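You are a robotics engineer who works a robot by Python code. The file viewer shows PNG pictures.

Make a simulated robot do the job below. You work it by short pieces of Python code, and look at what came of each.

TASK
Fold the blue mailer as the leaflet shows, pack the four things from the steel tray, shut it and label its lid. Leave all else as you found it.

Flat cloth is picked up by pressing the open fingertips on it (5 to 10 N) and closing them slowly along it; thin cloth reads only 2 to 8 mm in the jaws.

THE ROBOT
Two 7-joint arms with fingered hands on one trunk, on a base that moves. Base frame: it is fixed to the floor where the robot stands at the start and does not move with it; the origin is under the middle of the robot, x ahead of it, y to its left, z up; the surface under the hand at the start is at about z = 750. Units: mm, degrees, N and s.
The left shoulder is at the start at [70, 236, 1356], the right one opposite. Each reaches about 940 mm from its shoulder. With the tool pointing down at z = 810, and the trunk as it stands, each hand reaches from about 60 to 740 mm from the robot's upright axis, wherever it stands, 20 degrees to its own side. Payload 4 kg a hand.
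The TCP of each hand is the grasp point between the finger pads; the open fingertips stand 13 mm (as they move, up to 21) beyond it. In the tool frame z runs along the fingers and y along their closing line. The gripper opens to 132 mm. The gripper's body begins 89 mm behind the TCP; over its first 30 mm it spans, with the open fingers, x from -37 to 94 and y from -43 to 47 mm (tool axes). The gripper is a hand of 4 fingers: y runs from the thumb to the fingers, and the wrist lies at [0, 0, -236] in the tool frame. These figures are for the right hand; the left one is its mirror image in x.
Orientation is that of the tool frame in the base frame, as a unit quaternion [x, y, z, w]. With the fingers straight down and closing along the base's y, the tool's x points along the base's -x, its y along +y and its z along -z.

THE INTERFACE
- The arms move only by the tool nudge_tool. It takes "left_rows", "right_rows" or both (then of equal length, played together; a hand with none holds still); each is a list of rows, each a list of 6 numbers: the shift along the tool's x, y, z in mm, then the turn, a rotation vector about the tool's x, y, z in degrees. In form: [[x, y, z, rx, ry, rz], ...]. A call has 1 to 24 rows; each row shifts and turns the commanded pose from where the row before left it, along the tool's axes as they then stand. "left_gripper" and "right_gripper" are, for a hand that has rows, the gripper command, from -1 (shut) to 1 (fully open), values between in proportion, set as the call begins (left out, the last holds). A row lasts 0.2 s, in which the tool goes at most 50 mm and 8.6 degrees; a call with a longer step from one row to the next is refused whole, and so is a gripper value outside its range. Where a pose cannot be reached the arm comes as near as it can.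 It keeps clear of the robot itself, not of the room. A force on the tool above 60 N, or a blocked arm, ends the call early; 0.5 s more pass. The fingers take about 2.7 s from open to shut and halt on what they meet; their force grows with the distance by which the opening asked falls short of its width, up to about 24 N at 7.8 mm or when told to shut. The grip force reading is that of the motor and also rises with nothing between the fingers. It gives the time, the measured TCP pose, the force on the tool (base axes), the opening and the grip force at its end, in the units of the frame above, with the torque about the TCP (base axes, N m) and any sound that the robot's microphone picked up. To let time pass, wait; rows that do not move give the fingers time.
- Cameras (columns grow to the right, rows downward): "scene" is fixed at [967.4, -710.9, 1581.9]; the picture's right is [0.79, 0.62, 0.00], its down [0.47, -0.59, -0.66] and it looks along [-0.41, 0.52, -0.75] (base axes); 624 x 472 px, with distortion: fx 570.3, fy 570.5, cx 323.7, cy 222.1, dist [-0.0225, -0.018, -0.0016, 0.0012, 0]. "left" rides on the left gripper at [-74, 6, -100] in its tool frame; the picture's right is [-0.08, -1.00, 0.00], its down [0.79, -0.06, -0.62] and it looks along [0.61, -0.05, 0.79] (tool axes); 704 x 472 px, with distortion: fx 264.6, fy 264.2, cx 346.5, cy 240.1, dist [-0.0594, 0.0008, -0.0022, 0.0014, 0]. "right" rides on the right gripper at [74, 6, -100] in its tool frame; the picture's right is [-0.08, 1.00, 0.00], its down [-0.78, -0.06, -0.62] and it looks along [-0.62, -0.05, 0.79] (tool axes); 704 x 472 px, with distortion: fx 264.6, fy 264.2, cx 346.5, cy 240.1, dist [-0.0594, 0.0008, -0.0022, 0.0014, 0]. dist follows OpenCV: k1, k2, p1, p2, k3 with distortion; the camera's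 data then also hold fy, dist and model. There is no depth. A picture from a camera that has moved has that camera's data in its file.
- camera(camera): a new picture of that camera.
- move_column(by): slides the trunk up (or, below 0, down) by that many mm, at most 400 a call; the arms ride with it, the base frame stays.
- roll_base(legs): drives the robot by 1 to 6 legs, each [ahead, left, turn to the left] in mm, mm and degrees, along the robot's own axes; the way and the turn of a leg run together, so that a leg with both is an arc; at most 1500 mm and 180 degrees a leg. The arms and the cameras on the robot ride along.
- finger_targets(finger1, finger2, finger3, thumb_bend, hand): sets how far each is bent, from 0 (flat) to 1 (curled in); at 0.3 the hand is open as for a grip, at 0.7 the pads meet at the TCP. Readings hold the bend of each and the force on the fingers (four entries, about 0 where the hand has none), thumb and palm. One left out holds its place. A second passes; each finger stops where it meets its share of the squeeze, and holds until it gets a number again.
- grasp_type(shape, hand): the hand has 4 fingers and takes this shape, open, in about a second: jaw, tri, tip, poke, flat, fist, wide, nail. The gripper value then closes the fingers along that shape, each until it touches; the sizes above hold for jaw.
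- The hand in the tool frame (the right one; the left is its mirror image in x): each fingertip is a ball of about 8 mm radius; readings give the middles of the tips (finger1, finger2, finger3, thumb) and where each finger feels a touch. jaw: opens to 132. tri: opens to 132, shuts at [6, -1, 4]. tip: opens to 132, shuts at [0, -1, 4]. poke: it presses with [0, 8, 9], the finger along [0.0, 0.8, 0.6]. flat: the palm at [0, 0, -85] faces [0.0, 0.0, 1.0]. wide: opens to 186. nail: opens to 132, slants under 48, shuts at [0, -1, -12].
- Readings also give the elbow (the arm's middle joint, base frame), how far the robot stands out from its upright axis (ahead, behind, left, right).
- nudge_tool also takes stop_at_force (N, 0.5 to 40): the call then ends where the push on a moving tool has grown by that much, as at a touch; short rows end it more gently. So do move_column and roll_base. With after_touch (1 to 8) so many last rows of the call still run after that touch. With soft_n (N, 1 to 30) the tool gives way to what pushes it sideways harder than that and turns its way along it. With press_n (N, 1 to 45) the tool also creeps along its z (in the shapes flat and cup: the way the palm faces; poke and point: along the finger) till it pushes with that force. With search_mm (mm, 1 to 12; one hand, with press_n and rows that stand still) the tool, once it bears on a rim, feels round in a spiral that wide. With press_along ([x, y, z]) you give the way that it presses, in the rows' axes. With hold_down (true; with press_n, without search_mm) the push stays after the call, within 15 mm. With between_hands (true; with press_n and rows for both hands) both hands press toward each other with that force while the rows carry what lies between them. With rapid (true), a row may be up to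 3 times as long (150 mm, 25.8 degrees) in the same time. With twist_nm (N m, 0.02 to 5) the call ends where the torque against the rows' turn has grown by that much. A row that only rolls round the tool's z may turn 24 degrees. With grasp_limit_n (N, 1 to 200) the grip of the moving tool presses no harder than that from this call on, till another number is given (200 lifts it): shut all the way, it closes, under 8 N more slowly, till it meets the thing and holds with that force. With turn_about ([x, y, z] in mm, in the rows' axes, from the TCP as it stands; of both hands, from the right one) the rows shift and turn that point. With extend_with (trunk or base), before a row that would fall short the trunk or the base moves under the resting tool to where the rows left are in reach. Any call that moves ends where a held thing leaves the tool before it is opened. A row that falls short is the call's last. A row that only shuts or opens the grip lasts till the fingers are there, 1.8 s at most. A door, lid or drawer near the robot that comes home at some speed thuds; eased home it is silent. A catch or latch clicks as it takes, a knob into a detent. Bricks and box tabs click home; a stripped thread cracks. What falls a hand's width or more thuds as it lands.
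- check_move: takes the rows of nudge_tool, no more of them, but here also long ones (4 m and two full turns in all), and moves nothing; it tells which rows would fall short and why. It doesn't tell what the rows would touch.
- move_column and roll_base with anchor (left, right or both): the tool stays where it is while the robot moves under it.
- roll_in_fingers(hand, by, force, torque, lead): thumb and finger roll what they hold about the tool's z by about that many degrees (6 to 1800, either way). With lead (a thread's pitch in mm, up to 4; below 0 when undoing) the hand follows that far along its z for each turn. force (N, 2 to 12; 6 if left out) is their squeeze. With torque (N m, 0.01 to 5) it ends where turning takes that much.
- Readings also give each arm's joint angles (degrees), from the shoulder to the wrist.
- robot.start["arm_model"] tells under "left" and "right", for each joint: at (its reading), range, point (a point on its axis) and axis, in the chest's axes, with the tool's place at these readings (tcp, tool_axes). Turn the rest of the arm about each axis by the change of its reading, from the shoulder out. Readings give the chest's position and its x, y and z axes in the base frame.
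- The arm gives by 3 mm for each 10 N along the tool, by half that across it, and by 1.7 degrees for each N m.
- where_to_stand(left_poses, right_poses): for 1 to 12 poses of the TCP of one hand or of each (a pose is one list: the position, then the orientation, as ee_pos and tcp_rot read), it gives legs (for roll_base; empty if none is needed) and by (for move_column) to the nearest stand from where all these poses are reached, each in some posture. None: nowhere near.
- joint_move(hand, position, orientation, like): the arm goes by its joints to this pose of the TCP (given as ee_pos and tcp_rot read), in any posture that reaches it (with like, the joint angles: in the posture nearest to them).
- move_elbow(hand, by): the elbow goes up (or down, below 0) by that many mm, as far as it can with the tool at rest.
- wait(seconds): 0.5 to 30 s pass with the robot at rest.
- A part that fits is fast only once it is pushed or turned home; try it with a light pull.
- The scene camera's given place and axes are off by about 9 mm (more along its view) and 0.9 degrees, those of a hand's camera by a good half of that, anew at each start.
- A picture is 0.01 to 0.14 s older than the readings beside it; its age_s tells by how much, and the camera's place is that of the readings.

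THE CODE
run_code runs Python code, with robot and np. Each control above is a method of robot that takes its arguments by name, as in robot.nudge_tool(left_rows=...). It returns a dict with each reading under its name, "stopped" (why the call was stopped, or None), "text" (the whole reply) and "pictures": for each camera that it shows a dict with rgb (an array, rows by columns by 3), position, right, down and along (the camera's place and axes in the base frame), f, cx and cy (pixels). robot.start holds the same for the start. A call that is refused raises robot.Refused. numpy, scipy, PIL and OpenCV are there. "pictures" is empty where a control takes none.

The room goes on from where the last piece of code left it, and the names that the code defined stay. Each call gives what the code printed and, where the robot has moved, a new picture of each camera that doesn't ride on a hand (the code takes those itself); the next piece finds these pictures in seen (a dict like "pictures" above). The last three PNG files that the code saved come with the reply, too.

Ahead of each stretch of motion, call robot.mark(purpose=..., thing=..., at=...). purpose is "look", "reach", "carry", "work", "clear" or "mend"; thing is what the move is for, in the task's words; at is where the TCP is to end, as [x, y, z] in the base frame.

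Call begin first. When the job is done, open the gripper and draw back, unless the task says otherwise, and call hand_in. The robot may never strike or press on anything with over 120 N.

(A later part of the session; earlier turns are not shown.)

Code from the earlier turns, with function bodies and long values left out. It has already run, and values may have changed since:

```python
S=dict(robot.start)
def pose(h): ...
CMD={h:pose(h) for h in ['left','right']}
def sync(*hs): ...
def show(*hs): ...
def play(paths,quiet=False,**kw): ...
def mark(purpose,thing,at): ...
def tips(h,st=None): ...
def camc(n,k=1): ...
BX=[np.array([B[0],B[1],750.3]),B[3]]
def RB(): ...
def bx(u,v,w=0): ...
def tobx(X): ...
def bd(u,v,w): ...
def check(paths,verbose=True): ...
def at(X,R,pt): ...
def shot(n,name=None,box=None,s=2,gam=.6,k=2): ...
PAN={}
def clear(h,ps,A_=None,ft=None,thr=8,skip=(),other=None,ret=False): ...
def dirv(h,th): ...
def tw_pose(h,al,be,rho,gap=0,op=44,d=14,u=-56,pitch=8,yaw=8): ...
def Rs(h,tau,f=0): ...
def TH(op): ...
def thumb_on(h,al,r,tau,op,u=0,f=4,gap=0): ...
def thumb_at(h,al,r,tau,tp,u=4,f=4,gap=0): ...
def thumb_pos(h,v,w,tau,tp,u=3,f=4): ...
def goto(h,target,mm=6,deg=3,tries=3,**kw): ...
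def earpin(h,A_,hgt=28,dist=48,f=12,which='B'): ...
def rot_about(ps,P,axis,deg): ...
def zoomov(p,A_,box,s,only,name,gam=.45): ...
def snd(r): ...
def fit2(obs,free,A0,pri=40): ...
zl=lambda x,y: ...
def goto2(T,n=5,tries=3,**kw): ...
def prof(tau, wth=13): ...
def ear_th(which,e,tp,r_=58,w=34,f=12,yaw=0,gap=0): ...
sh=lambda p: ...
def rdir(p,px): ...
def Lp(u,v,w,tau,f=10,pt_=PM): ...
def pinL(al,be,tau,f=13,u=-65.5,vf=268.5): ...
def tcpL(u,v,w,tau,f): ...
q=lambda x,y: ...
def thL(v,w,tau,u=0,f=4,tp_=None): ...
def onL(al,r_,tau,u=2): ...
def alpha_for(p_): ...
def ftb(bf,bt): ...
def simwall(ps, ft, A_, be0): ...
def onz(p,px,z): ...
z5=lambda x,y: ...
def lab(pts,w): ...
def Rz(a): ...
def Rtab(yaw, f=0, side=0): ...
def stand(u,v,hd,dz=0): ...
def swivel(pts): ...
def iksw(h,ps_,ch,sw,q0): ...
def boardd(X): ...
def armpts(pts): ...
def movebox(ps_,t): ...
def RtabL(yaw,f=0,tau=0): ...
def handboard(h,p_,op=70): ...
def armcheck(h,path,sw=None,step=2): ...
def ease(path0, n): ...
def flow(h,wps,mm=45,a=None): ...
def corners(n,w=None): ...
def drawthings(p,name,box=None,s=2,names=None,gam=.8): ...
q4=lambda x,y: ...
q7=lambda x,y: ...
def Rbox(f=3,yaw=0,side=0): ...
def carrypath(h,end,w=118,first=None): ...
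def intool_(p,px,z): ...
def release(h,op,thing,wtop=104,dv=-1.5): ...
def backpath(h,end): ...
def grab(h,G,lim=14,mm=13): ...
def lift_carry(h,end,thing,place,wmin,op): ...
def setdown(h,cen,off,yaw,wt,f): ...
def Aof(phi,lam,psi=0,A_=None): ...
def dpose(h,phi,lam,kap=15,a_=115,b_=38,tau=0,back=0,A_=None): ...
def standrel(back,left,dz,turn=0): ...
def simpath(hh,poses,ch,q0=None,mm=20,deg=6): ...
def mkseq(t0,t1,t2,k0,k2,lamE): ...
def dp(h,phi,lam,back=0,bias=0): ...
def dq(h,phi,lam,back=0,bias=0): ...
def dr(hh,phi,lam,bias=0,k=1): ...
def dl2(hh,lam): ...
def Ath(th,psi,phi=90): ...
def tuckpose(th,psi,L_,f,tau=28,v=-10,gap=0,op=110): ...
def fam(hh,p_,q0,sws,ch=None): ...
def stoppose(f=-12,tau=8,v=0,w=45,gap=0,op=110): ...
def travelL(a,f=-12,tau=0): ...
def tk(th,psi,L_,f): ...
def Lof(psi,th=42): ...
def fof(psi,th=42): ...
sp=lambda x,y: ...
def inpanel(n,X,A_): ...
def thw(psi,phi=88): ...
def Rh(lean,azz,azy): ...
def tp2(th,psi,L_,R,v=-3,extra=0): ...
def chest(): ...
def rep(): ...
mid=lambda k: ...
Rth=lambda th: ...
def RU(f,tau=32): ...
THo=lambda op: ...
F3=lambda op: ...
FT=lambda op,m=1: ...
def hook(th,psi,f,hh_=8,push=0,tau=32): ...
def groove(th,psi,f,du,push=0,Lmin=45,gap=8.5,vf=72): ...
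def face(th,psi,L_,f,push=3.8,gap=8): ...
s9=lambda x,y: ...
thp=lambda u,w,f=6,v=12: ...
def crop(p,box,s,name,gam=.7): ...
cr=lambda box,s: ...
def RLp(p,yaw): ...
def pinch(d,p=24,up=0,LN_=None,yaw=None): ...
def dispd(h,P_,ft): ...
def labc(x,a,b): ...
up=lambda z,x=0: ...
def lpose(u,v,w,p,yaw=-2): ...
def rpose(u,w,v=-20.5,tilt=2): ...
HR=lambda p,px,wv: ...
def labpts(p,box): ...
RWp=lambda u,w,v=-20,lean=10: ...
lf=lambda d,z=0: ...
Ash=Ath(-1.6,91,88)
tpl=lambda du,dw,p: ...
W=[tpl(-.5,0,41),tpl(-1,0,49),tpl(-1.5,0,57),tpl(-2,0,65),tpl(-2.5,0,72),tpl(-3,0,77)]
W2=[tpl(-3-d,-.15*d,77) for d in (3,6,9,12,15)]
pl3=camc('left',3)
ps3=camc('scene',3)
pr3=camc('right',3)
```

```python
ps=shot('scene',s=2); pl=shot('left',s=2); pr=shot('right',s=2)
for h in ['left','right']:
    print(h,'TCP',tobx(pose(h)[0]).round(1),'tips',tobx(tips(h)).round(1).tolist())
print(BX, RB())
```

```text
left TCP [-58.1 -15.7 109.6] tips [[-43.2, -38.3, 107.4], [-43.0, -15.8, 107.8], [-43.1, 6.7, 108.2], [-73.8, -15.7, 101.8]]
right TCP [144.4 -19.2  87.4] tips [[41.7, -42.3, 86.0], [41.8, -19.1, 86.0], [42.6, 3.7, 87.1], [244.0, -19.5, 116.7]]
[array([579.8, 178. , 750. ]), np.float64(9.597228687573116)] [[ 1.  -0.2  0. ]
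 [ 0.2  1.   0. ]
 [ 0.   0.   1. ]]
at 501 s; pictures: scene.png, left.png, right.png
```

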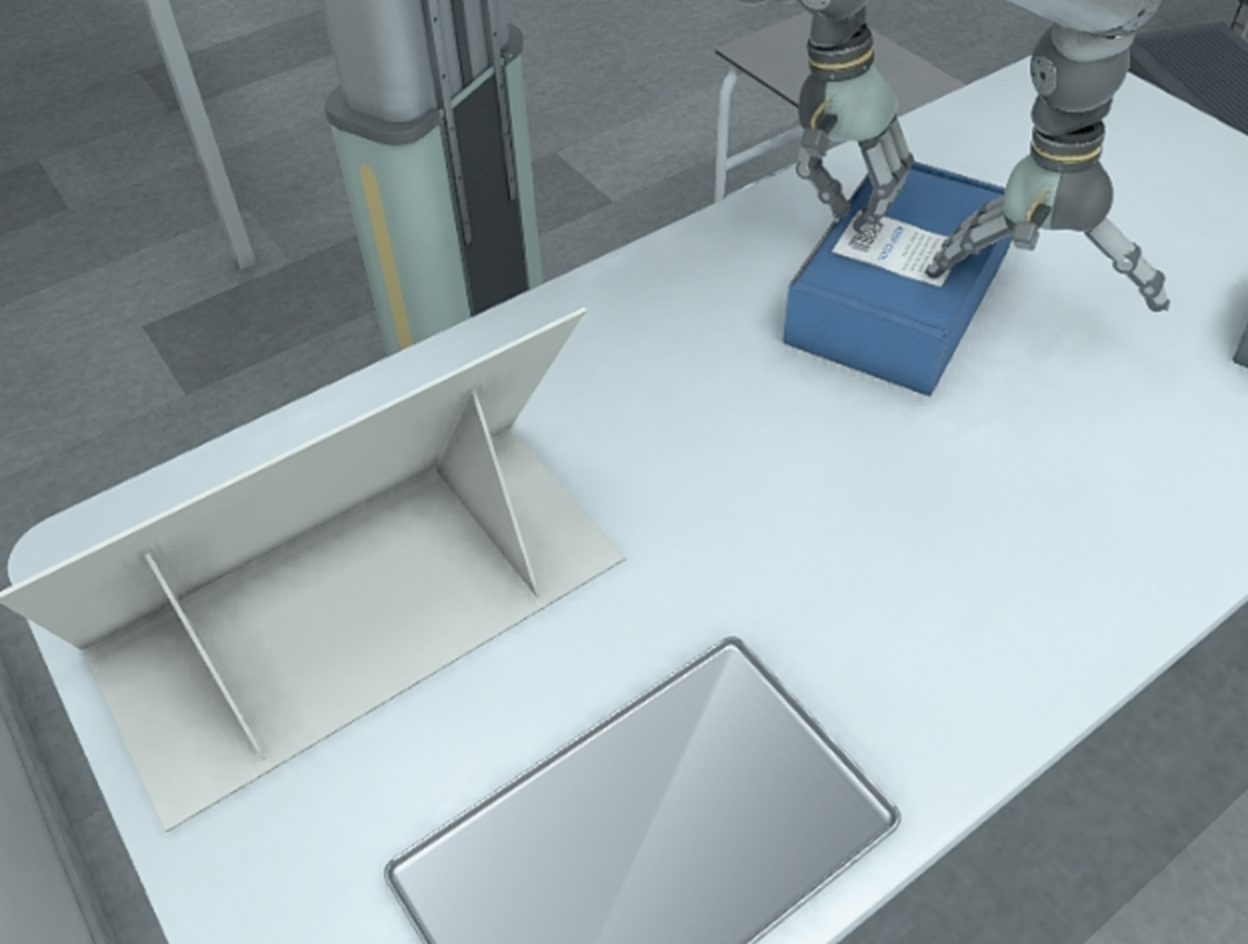

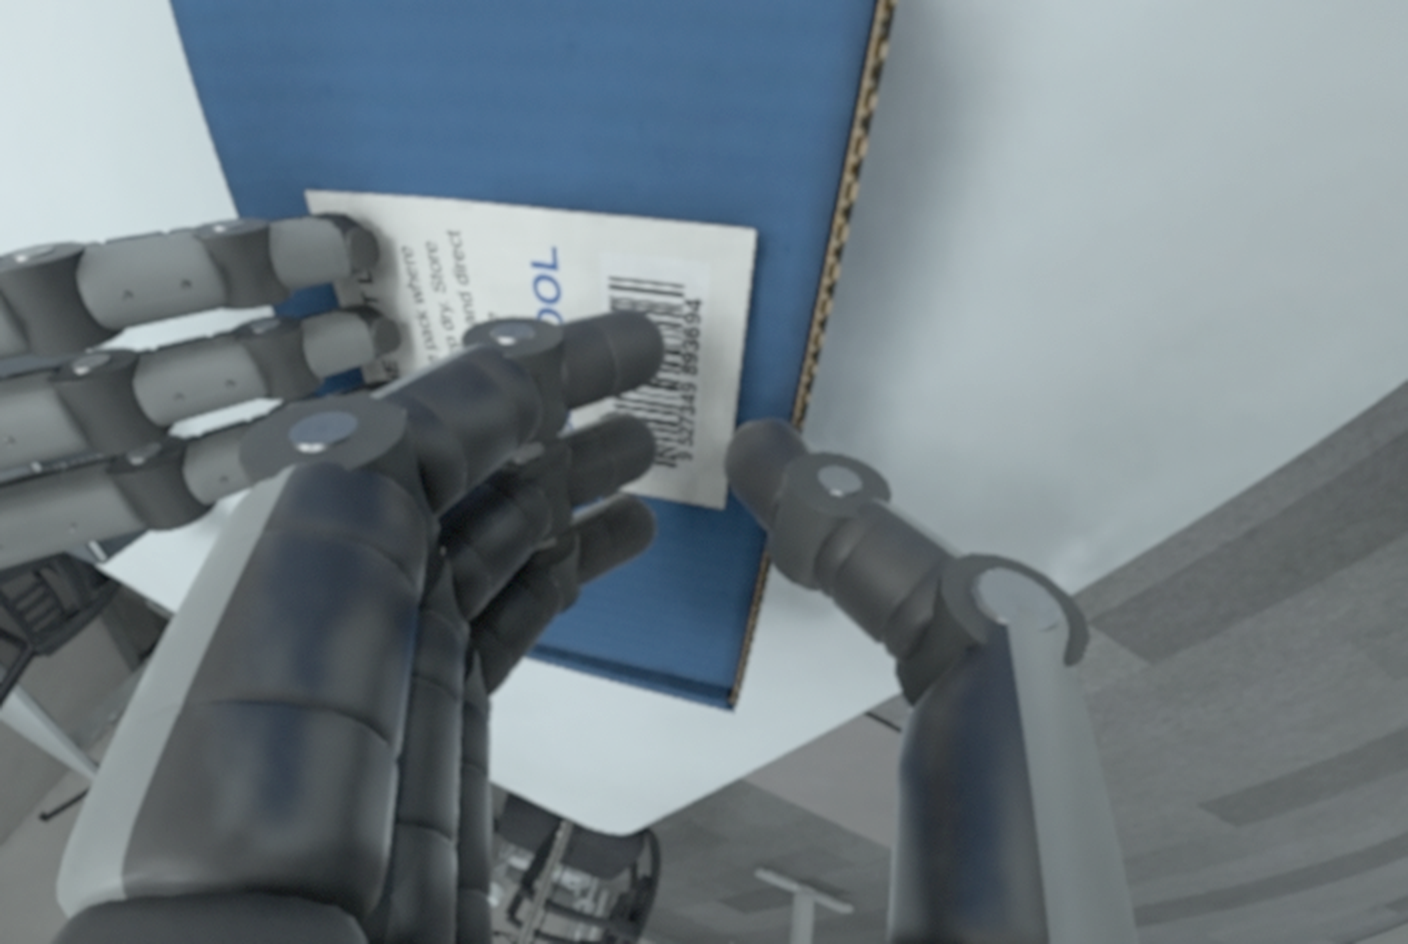

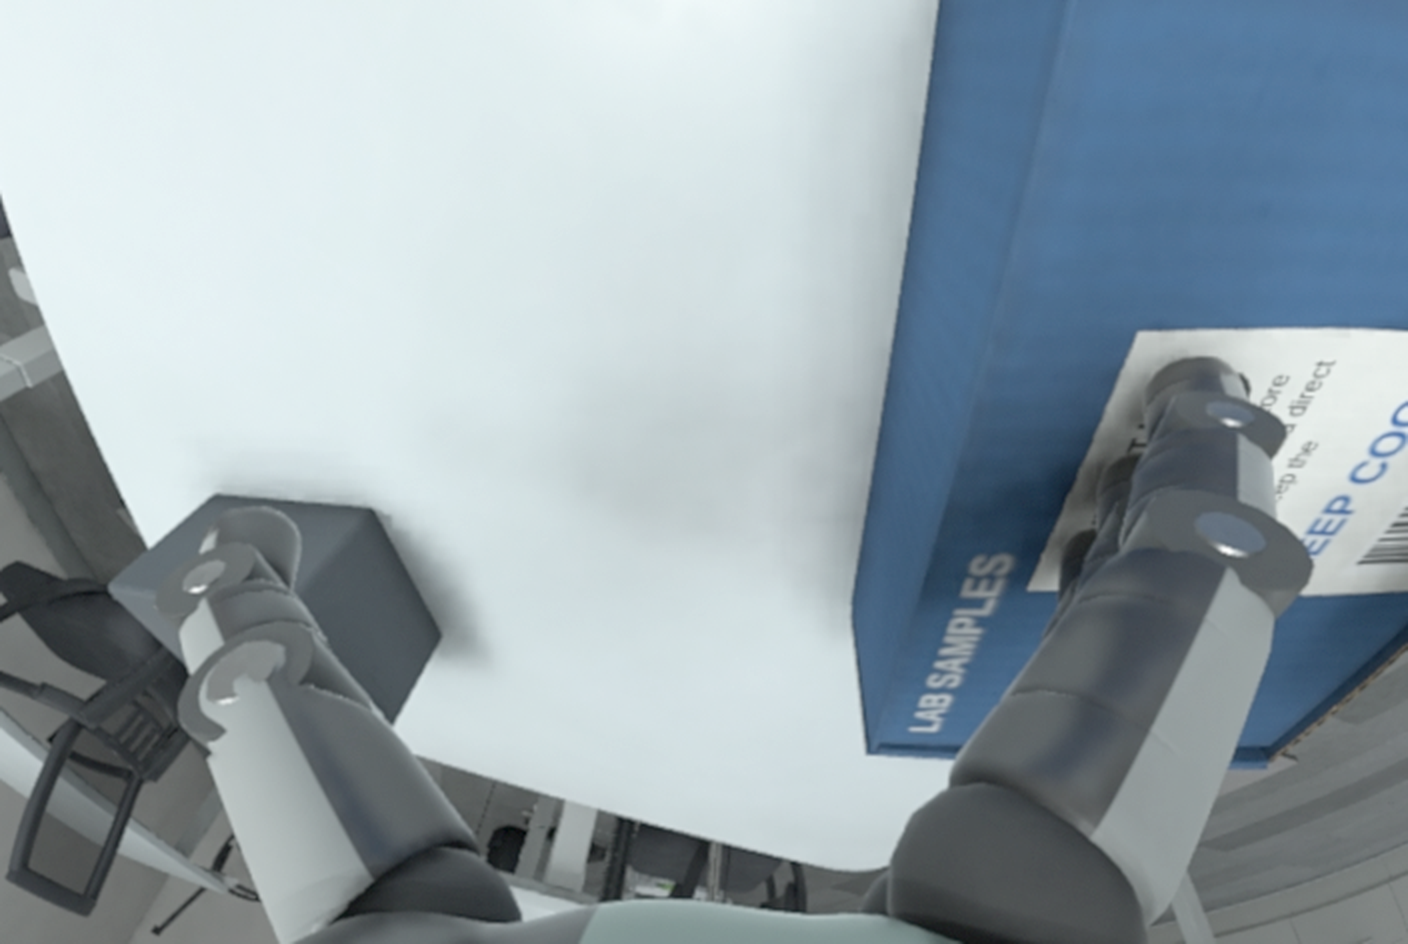

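```python
print(Ash)
FTW=S['right_fingertips']
for p_ in (77,84):
    Lh=(bx(-35,88,96),RLp(p_,0))
    wpsL=[(bx(-52,30,112),RLp((77+p_)/2,0)),(bx(-38,80,108),RLp(p_,0)),Lh]
    sync('left')
    pathL=flow('left',wpsL,35)
    check({'left':pathL})
    print(p_,tobx(Lh[0]+np.array(S['left_fingertips'])@Lh[1].T).round(1).tolist())
    for u in (144,100,50):
        print(u,clear('left',Lh,Ash,ft=S['left_fingertips'],thr=80,other=('right',RWp(u,86),FTW),skip=[k for k in PAN if k!='lid']))
print(list(PAN))
print(tobx(CMD['right'][0]))
```

```text
{'base': 0.0, 'F': 90, 'B': 90.0, 'lid': 91.6, 'tuck': 91, 'eFL': 90, 'eBL': 90, 'dL': 88, 'oL': 90, 'sL': 90, 'iL': 90, 'eFR': 90, 'eBR': 90, 'dR': 88, 'oR': 90, 'sR': 90, 'iR': 90, 'pitch': 0, 'du': -0.5, 'dv': 2.3, 'dyaw': 0.4, 'pu': -42.0, 'roll': 0.0, 'dw': 0.5}
4 rows: every row is in reach
left fingertips at the last pose, as now bent (base frame): [[548.0, 238.0, 845.0], [545.0, 260.0, 845.0], [540.0, 283.0, 845.0], [514.0, 255.0, 839.0]]
77 [[-20.0, 65.4, 93.8], [-19.9, 87.9, 94.2], [-20.0, 110.4, 94.6], [-50.6, 88.0, 88.2]]
144 table:thtip+78 lid:thtip-0 other:f1D+70
100 table:thtip+78 lid:thtip-0 other:f1D+48
50 table:thtip+78 lid:thtip-0 other:cam+20
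4 rows: every row is in reach
left fingertips at the last pose, as now bent (base frame): [[548.0, 238.0, 843.0], [545.0, 260.0, 843.0], [540.0, 283.0, 843.0], [514.0, 255.0, 841.0]]
84 [[-20.4, 65.4, 92.0], [-20.2, 87.9, 92.4], [-20.3, 110.4, 92.8], [-51.5, 88.0, 90.1]]
144 lid:thtip+2 other:f1D+68
100 lid:thtip+2 other:f1D+47
50 lid:thtip+2 other:cam+8
['base', 'F', 'B', 'lid', 'tuck', 'eFL', 'eBL', 'dL', 'oL', 'sL', 'iL', 'eFR', 'eBR', 'dR', 'oR', 'sR', 'iR']
[145.9 -19.9  89.1]
at 501 s; pictures: scene
```

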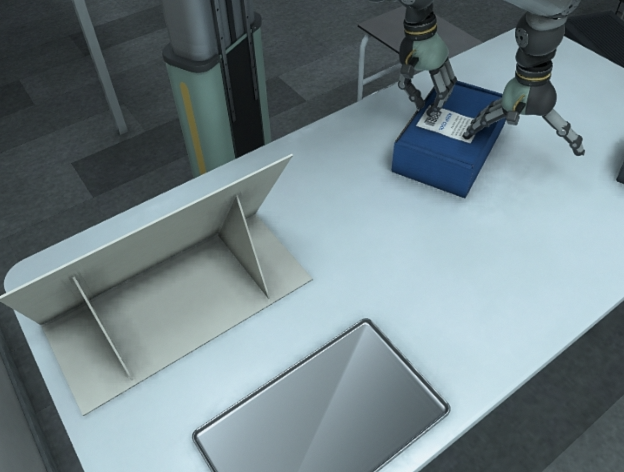

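```python
thL=np.array(S['left_fingertips'][3])
for p_,yw,U,V in ((77,-25,-50,100),(72,-30,-50,100),(75,-40,-45,100)):
    R_=RLp(p_,yw)
    Lh=at(bx(U,V,91),R_,thL)
    wpsL=[at(bx(-68,35,106),RLp((77+p_)/2,yw*.45),thL),at(bx(U-2,V-6,101),RLp(p_,yw*.95),thL),Lh]
    pathL=flow('left',wpsL,35)
    check({'left':pathL})
    print(p_,yw,tobx(Lh[0]+np.array(S['left_fingertips'])@Lh[1].T).round(1).tolist())
    for u in (144,100,50):
        print(u,clear('left',Lh,Ash,ft=S['left_fingertips'],thr=80,other=('right',RWp(u,86),FTW),skip=[k for k in PAN if k!='lid']))
    print([clear('left',P,Ash,ft=S['left_fingertips'],thr=40,other=('right',RWp(144,87),FTW),skip=[k for k in PAN if k!='lid']) for P in pathL])
```

```text
5 rows: every row is in reach
left fingertips at the last pose, as now bent (base frame): [[536.0, 237.0, 848.0], [543.0, 259.0, 848.0], [549.0, 281.0, 848.0], [513.0, 267.0, 842.0]]
77 -25 [[-31.8, 66.6, 96.6], [-22.2, 86.9, 97.1], [-12.8, 107.4, 97.5], [-50.0, 100.0, 91.0]]
144 lid:thtip+2 other:f1D+77
100 lid:thtip+2 other:f1D+51
50 lid:thtip+2 other:f1M+36
['lid:thtip+16', 'lid:thtip+18', 'lid:thtip+17', 'lid:thtip+14', 'lid:thtip+2']
5 rows: every row is in reach
left fingertips at the last pose, as now bent (base frame): [[533.0, 235.0, 851.0], [542.0, 257.0, 851.0], [549.0, 278.0, 851.0], [513.0, 267.0, 842.0]]
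72 -30 [[-35.3, 65.4, 99.3], [-24.0, 84.9, 99.7], [-12.9, 104.4, 100.1], [-50.0, 100.0, 91.0]]
144 lid:thtip+2
100 lid:thtip+2 other:f1D+53
50 lid:thtip+2 other:f1M+38
['lid:thtip+16', 'lid:thtip+18', 'lid:thtip+17', 'lid:thtip+14', 'lid:thtip+2']
7 rows: every row is in reach
left fingertips at the last pose, as now bent (base frame): [[532.0, 233.0, 849.0], [545.0, 252.0, 849.0], [556.0, 273.0, 849.0], [518.0, 268.0, 842.0]]
75 -40 [[-36.2, 63.1, 97.7], [-21.7, 80.3, 98.1], [-7.3, 97.6, 98.5], [-45.0, 100.0, 91.0]]
144 lid:thtip+2 other:f1D+79
100 lid:thtip+2 other:f1D+50
50 lid:thtip+2 other:f1M+33
['lid:thtip+15', 'lid:thtip+17', 'lid:thtip+18', 'lid:thtip+17', 'lid:thtip+15', 'lid:thtip+13', 'lid:thtip+2']
at 501 s; pictures: scene
```

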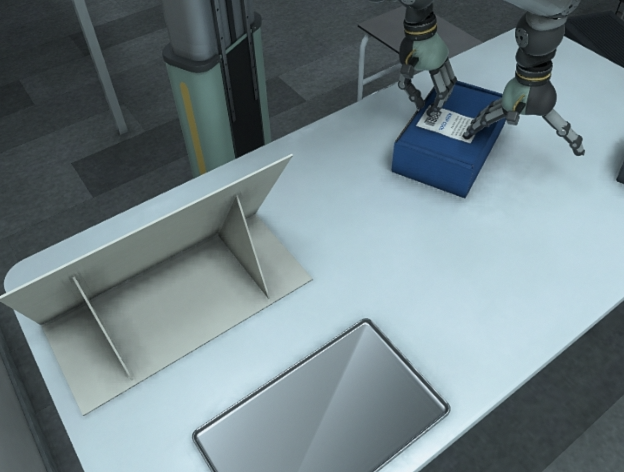

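```python
p_,yw,U,V=77,-25,-50,100
R_=RLp(p_,yw)
Lh=at(bx(U,V,91),R_,thL)
wpsL=[at(bx(-68,35,106),RLp(77,yw*.45),thL),at(bx(U-2,V-6,101),RLp(p_,yw*.95),thL),Lh]
pathL=flow('left',wpsL,28)
mark('reach','the mailer\'s lid, to steady the box',Lh[0])
play({'left':pathL})
dnL=CMD['left'][1].T@np.array([0,0,-1.])
play({'left':[CMD['left']]*3},press_n=9,press_along=dnL.tolist(),hold_down=True)
show()
for h in ['left','right']:
    print(h,'TCP',tobx(pose(h)[0]).round(1),'tips',tobx(tips(h)).round(1).tolist())
pl=shot('left',s=2)
```

```text
>> ["left joints allow a turn about the tool's z of: [260.0, 0.0]", 'stops so far: 3, the hardest at 62 N']
>> ["left joints allow a turn about the tool's z of: [260.0, 0.0]", 'stops so far: 3, the hardest at 62 N']
left tb [176.6 320.   94.8] dcmd [-1.7 -0.7 -4. ] 0.6 F [-2.5 -0.6  8.8] w 14.5 ff [0.1, 0.0, 0.0, 0.1, 8.8, 0.0] q [-25.  -9.   2. 115.   4. -78. -36.]
right tb [388.5 290.   87.4] dcmd [-1.9 -1.3 -1.7] 0.4 F [-0.9 -0.2 12.8] w 185.5 ff [3.5, 4.6, 3.6, 0.0, 0.0, 0.0] q [  62.  -12. -105.   41.  -59.  -17.  -36.]
stopped None t 504.3
left TCP [-37.6  93.4  94.8] tips [[-33.5, 66.6, 92.4], [-24.0, 87.0, 93.1], [-14.6, 107.4, 93.7], [-50.5, 99.7, 88.9]]
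right TCP [143.6 -20.3  87.4] tips [[39.9, -42.8, 86.2], [41.4, -20.8, 86.8], [40.4, 3.0, 86.5], [243.1, -20.8, 117.1]]
at 504 s; pictures: scene, left.png
```

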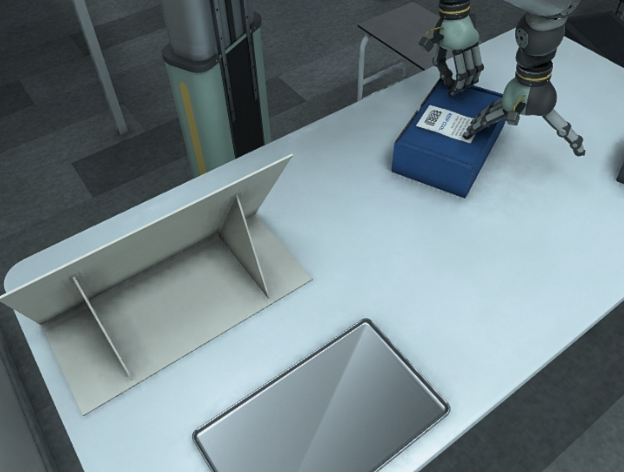

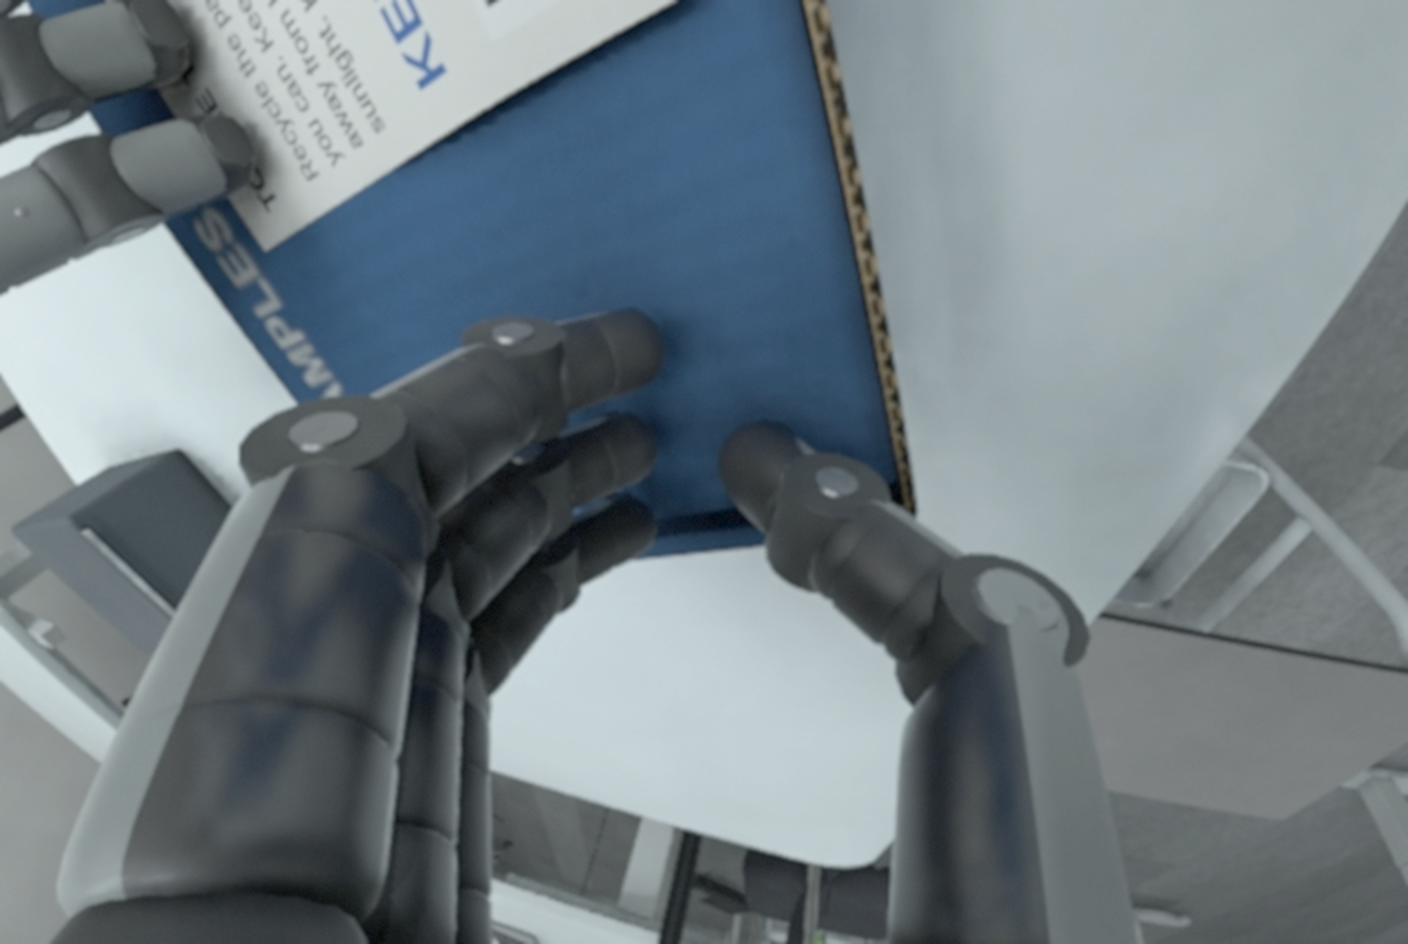

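```python
c0=CMD['right']
N=18
prof=np.array([0.5-0.5*np.cos(np.pi*(i+1)/N) for i in range(N)])*0.5+0.5*(np.arange(N)+1)/N
rows=[(c0[0]+bd(-94*t,0,-2.6*t),c0[1]) for t in prof]
rows+= [rows[-1]]*2
check({'right':rows})
dn=c0[1].T@np.array([0,0,-1.])
mark('work','the label, smoothing it onto the lid',rows[-1][0])
r=play({'right':rows},press_n=12,press_along=dn.tolist())
show()
for h in ['left','right']:
    print(h,'TCP',tobx(pose(h)[0]).round(1),'tips',tobx(tips(h)).round(1).tolist())
print(S.get('right_touch'),S.get('right_mean force'))
pl=shot('left',s=2); pr=shot('right',s=2)
```

```text
20 rows: every row is in reach
right fingertips at the last pose, as now bent (base frame): [[537.0, 127.0, 822.0], [534.0, 149.0, 822.0], [531.0, 172.0, 822.0], [732.0, 183.0, 859.0]]
>> ["right joints allow a turn about the tool's z of: [320.0, -180.0]", 'stops so far: 3, the hardest at 62 N']
left tb [177.1 319.9  95.3] dcmd [-1.2 -0.8 -3.5] 0.5 F [-1.7 -0.6  8.5] w 13.4 ff [0.1, 0.0, 0.0, 0.1, 9.3, 0.0] q [-25.  -9.   1. 115.   5. -78. -36.]
right tb [307.1 252.9  84.4] dcmd [ 2.5 -0.1 -2.1] 0.3 F [ 3.   1.5 11.9] w 185.5 ff [2.9, 3.8, 5.4, 0.1, 0.0, 0.1] q [  60.   -4. -104.   66.  -64.  -30.  -22.]
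stopped None t 508.8
left TCP [-37.3  93.1  95.3] tips [[-33.2, 66.4, 92.9], [-23.6, 86.7, 93.5], [-14.3, 107.2, 94.1], [-51.7, 99.8, 87.5]]
right TCP [ 54.2 -21.   84.4] tips [[-49.7, -43.2, 82.9], [-48.1, -21.2, 83.5], [-49.0, 2.6, 83.2], [153.5, -21.8, 114.4]]
[[23.2, 103.5, -6.8], [0.1, 102.9, -7.0], [-23.6, 102.8, -7.4], None] [4.76, 0.97, 12.16]
at 509 s; pictures: scene, left.png, right.png
```

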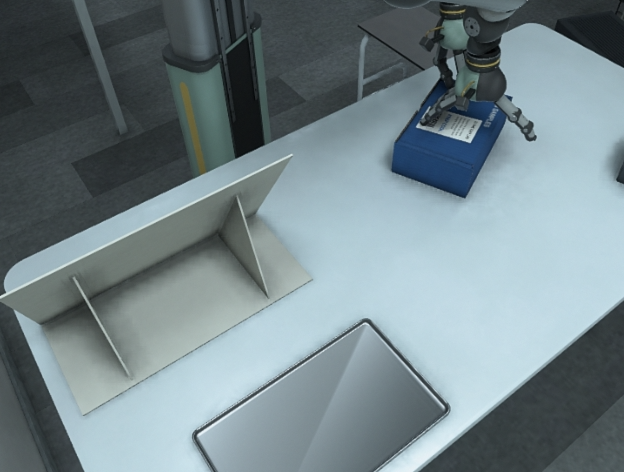

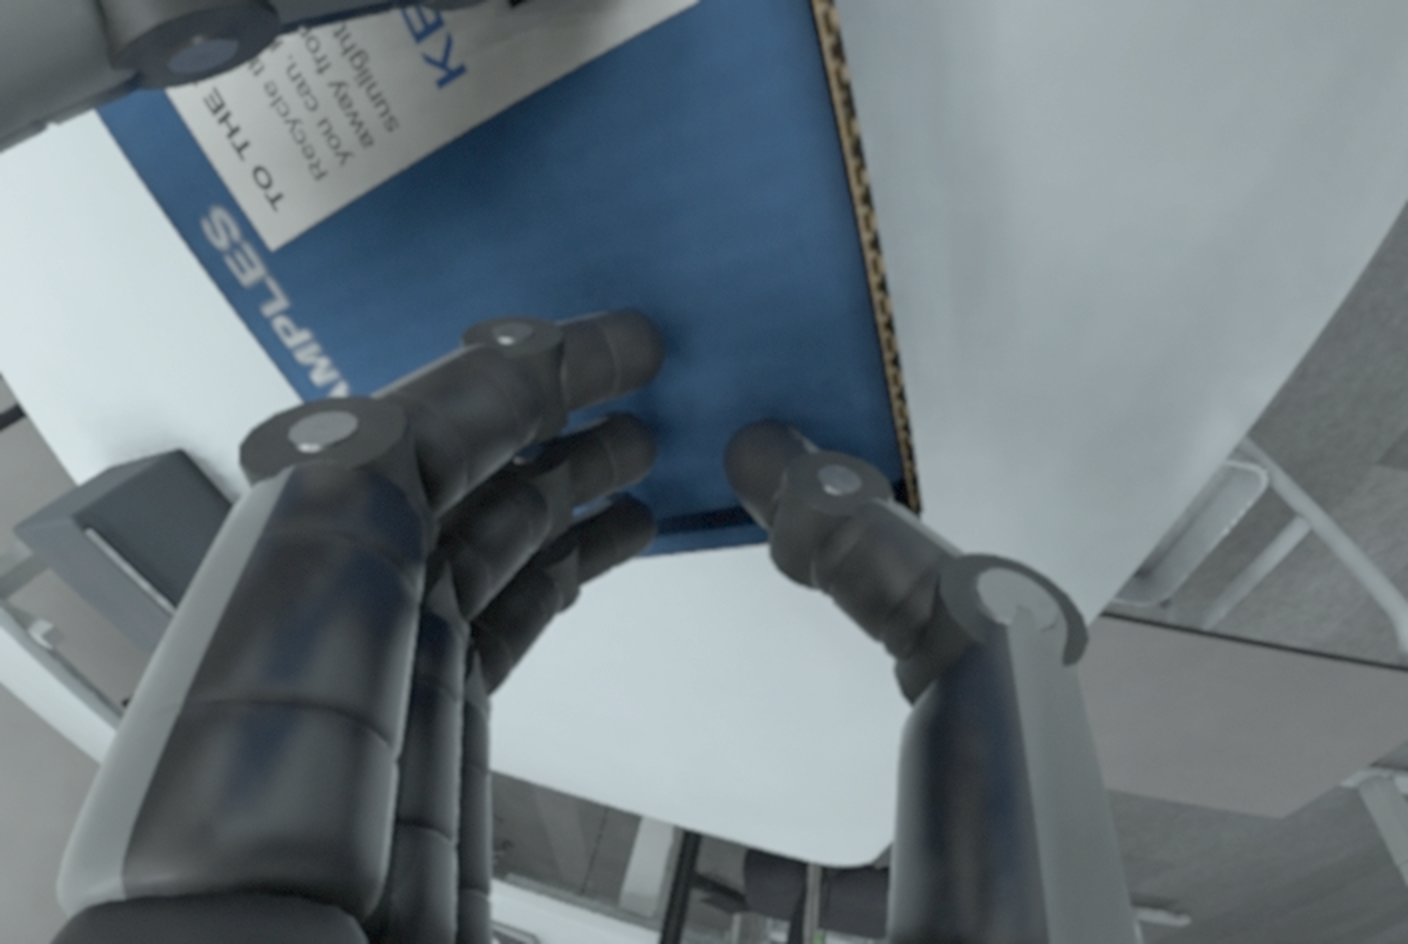

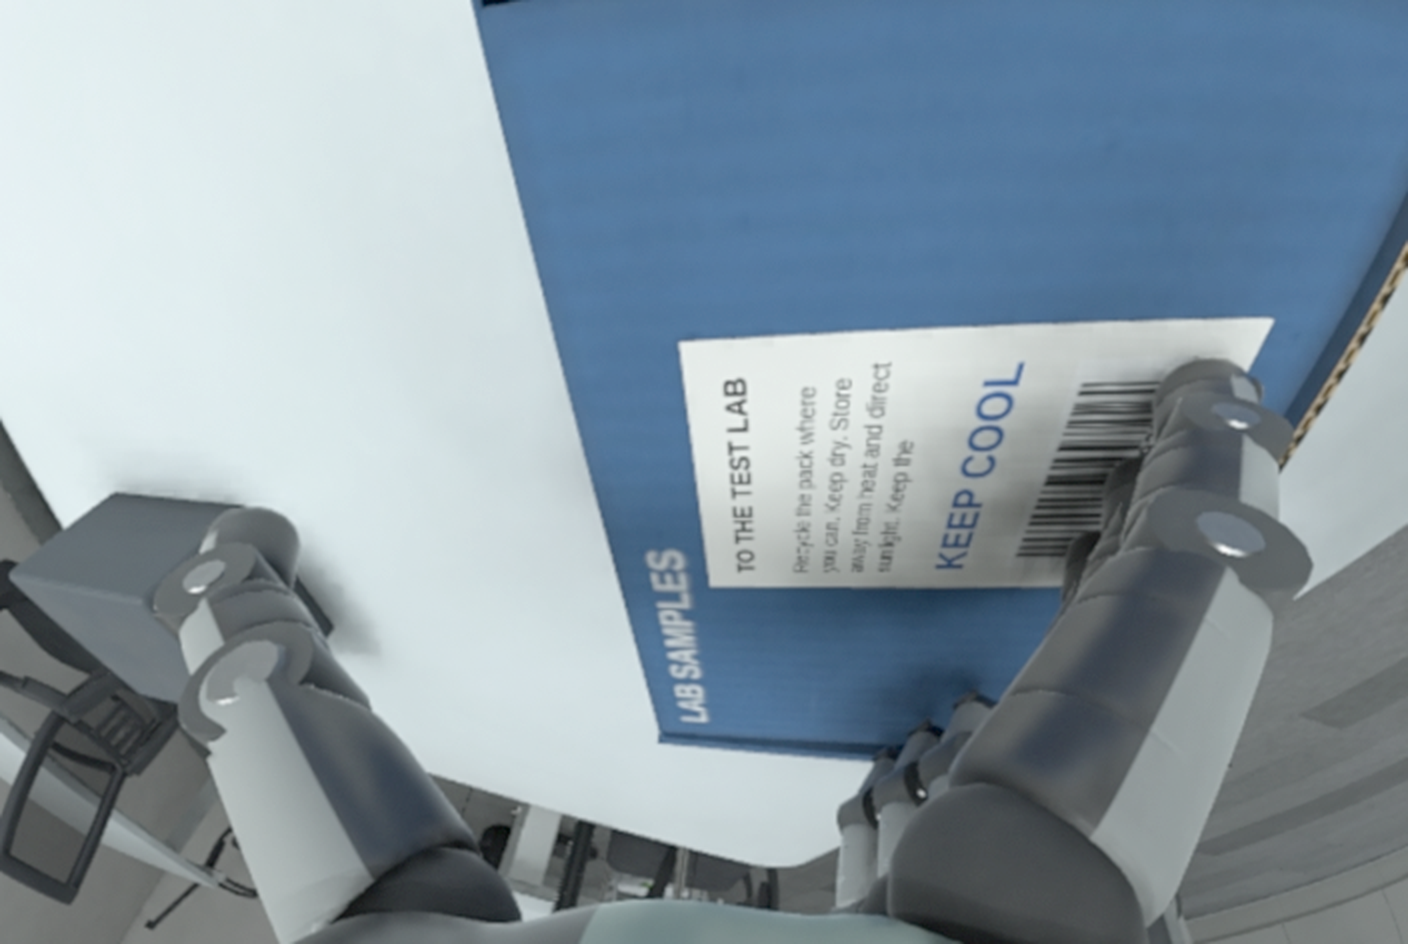

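```python
import os,glob
fs=sorted(glob.glob('*.png'),key=os.path.getmtime)
print(os.getcwd(),len(fs),fs)
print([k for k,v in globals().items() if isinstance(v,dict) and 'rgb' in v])
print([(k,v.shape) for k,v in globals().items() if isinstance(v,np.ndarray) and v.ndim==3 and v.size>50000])
```

```text
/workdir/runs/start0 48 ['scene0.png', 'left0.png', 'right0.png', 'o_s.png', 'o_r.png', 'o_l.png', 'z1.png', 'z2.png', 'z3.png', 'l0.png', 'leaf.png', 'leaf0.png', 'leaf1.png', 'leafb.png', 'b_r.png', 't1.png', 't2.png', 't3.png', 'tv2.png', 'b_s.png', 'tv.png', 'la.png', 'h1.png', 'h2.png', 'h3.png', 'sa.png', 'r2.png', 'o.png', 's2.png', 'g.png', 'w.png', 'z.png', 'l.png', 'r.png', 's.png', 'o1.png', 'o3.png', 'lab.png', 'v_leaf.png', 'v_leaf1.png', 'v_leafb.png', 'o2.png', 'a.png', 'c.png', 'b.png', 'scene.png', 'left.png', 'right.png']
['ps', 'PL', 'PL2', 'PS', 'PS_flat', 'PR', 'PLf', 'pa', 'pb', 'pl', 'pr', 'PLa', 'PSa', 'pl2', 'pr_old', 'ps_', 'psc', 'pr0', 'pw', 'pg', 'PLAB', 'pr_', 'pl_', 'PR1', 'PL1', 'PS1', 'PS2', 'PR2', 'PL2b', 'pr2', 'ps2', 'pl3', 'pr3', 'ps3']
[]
at 509 s; pictures: none, as the robot has not moved
```

View /workdir/runs/start0/leaf.png

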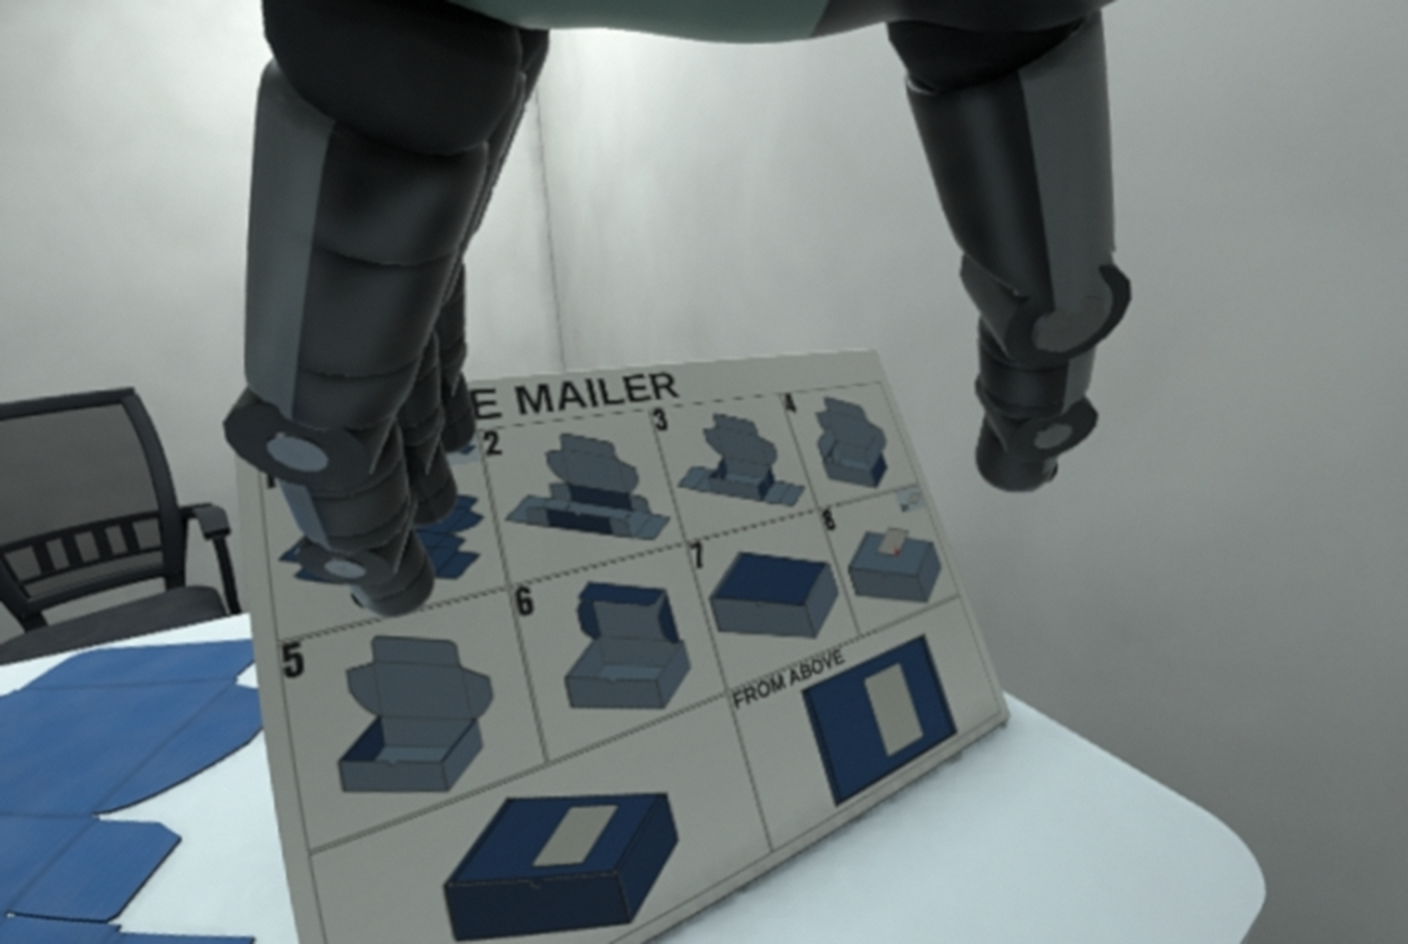

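View /workdir/runs/start0/v_leaf1.png

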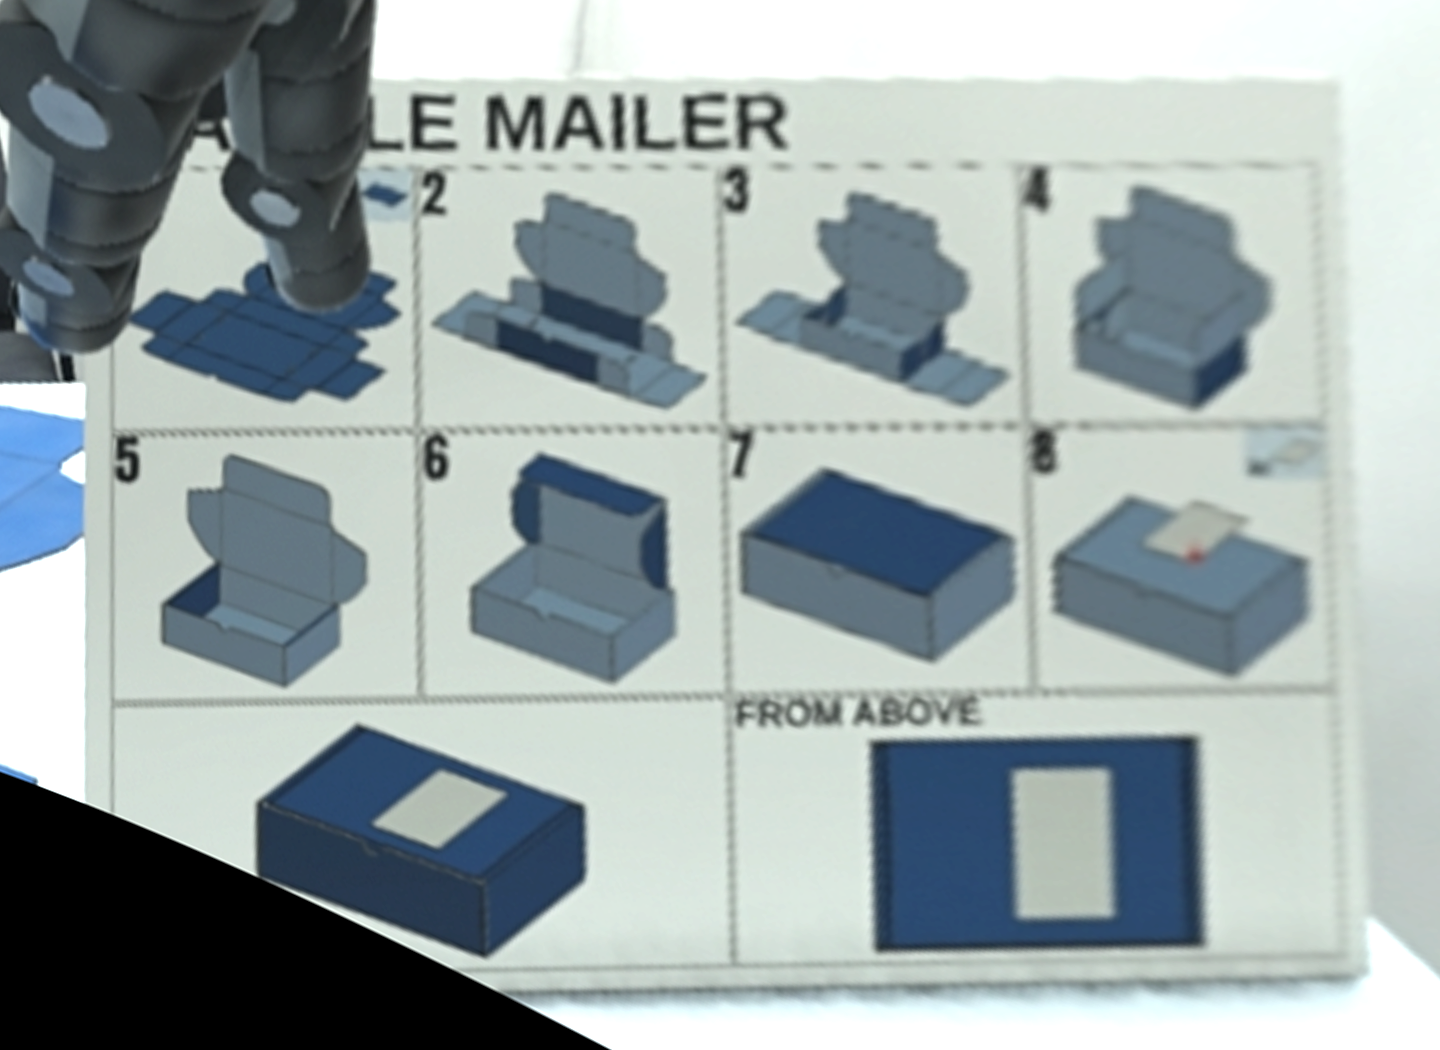

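View /workdir/runs/start0/scene0.png

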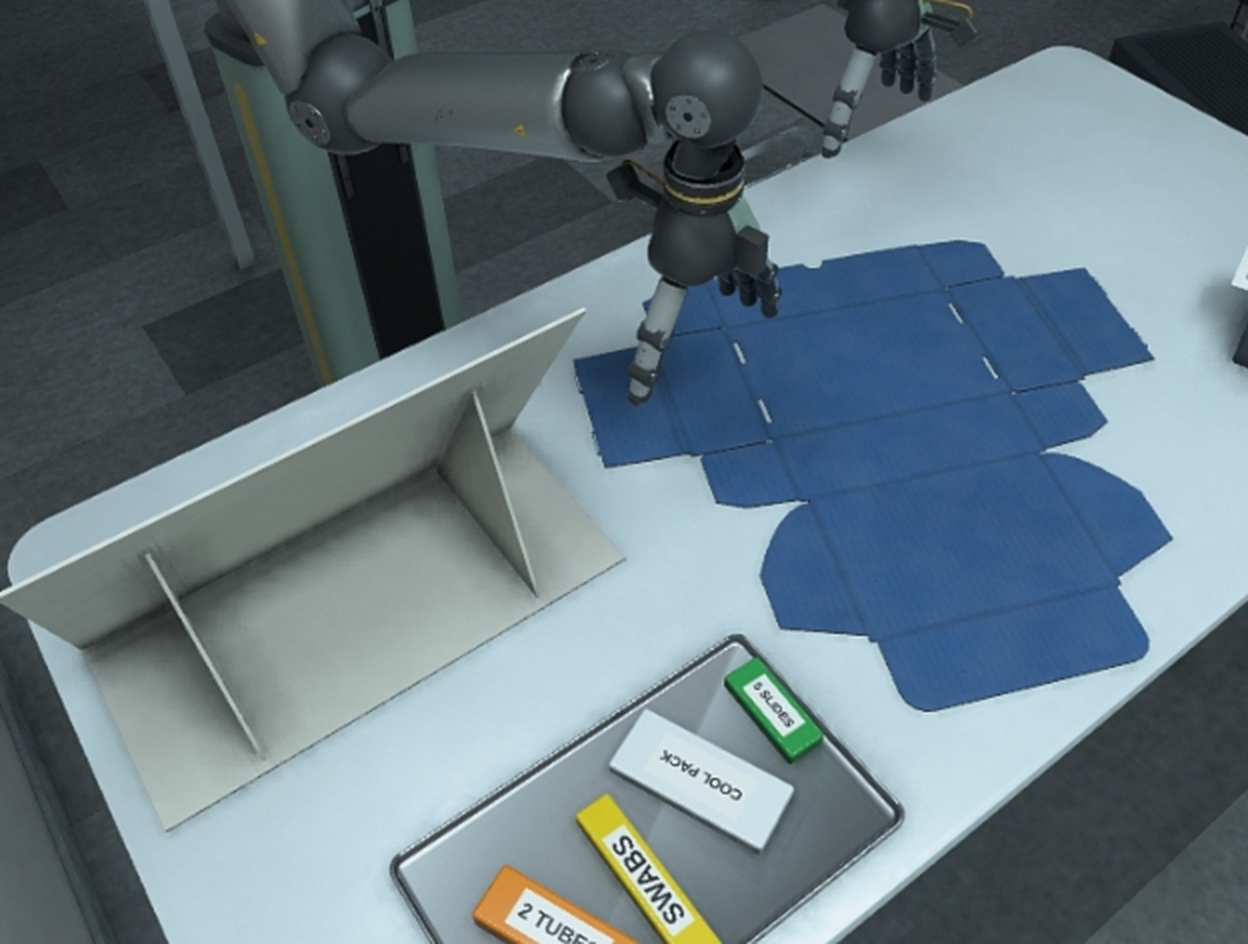

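```python
pl=camc('left',4); pr=camc('right',4)
crop(pl,(70,0,370,150),5,'a.png',.7)
crop(pr,(320,140,660,310),4,'b.png',.8)
ps=camc('scene',4); crop(ps,(380,70,530,210),7,'c.png',.8)
print(S['right_finger forces'],S['right_contact_force'])
```

```text
[2.9, 3.8, 5.4, 0.1, 0.0, 0.1] [3.3, 0.7, 11.9]
at 509 s; pictures: a.png, b.png, c.png
```

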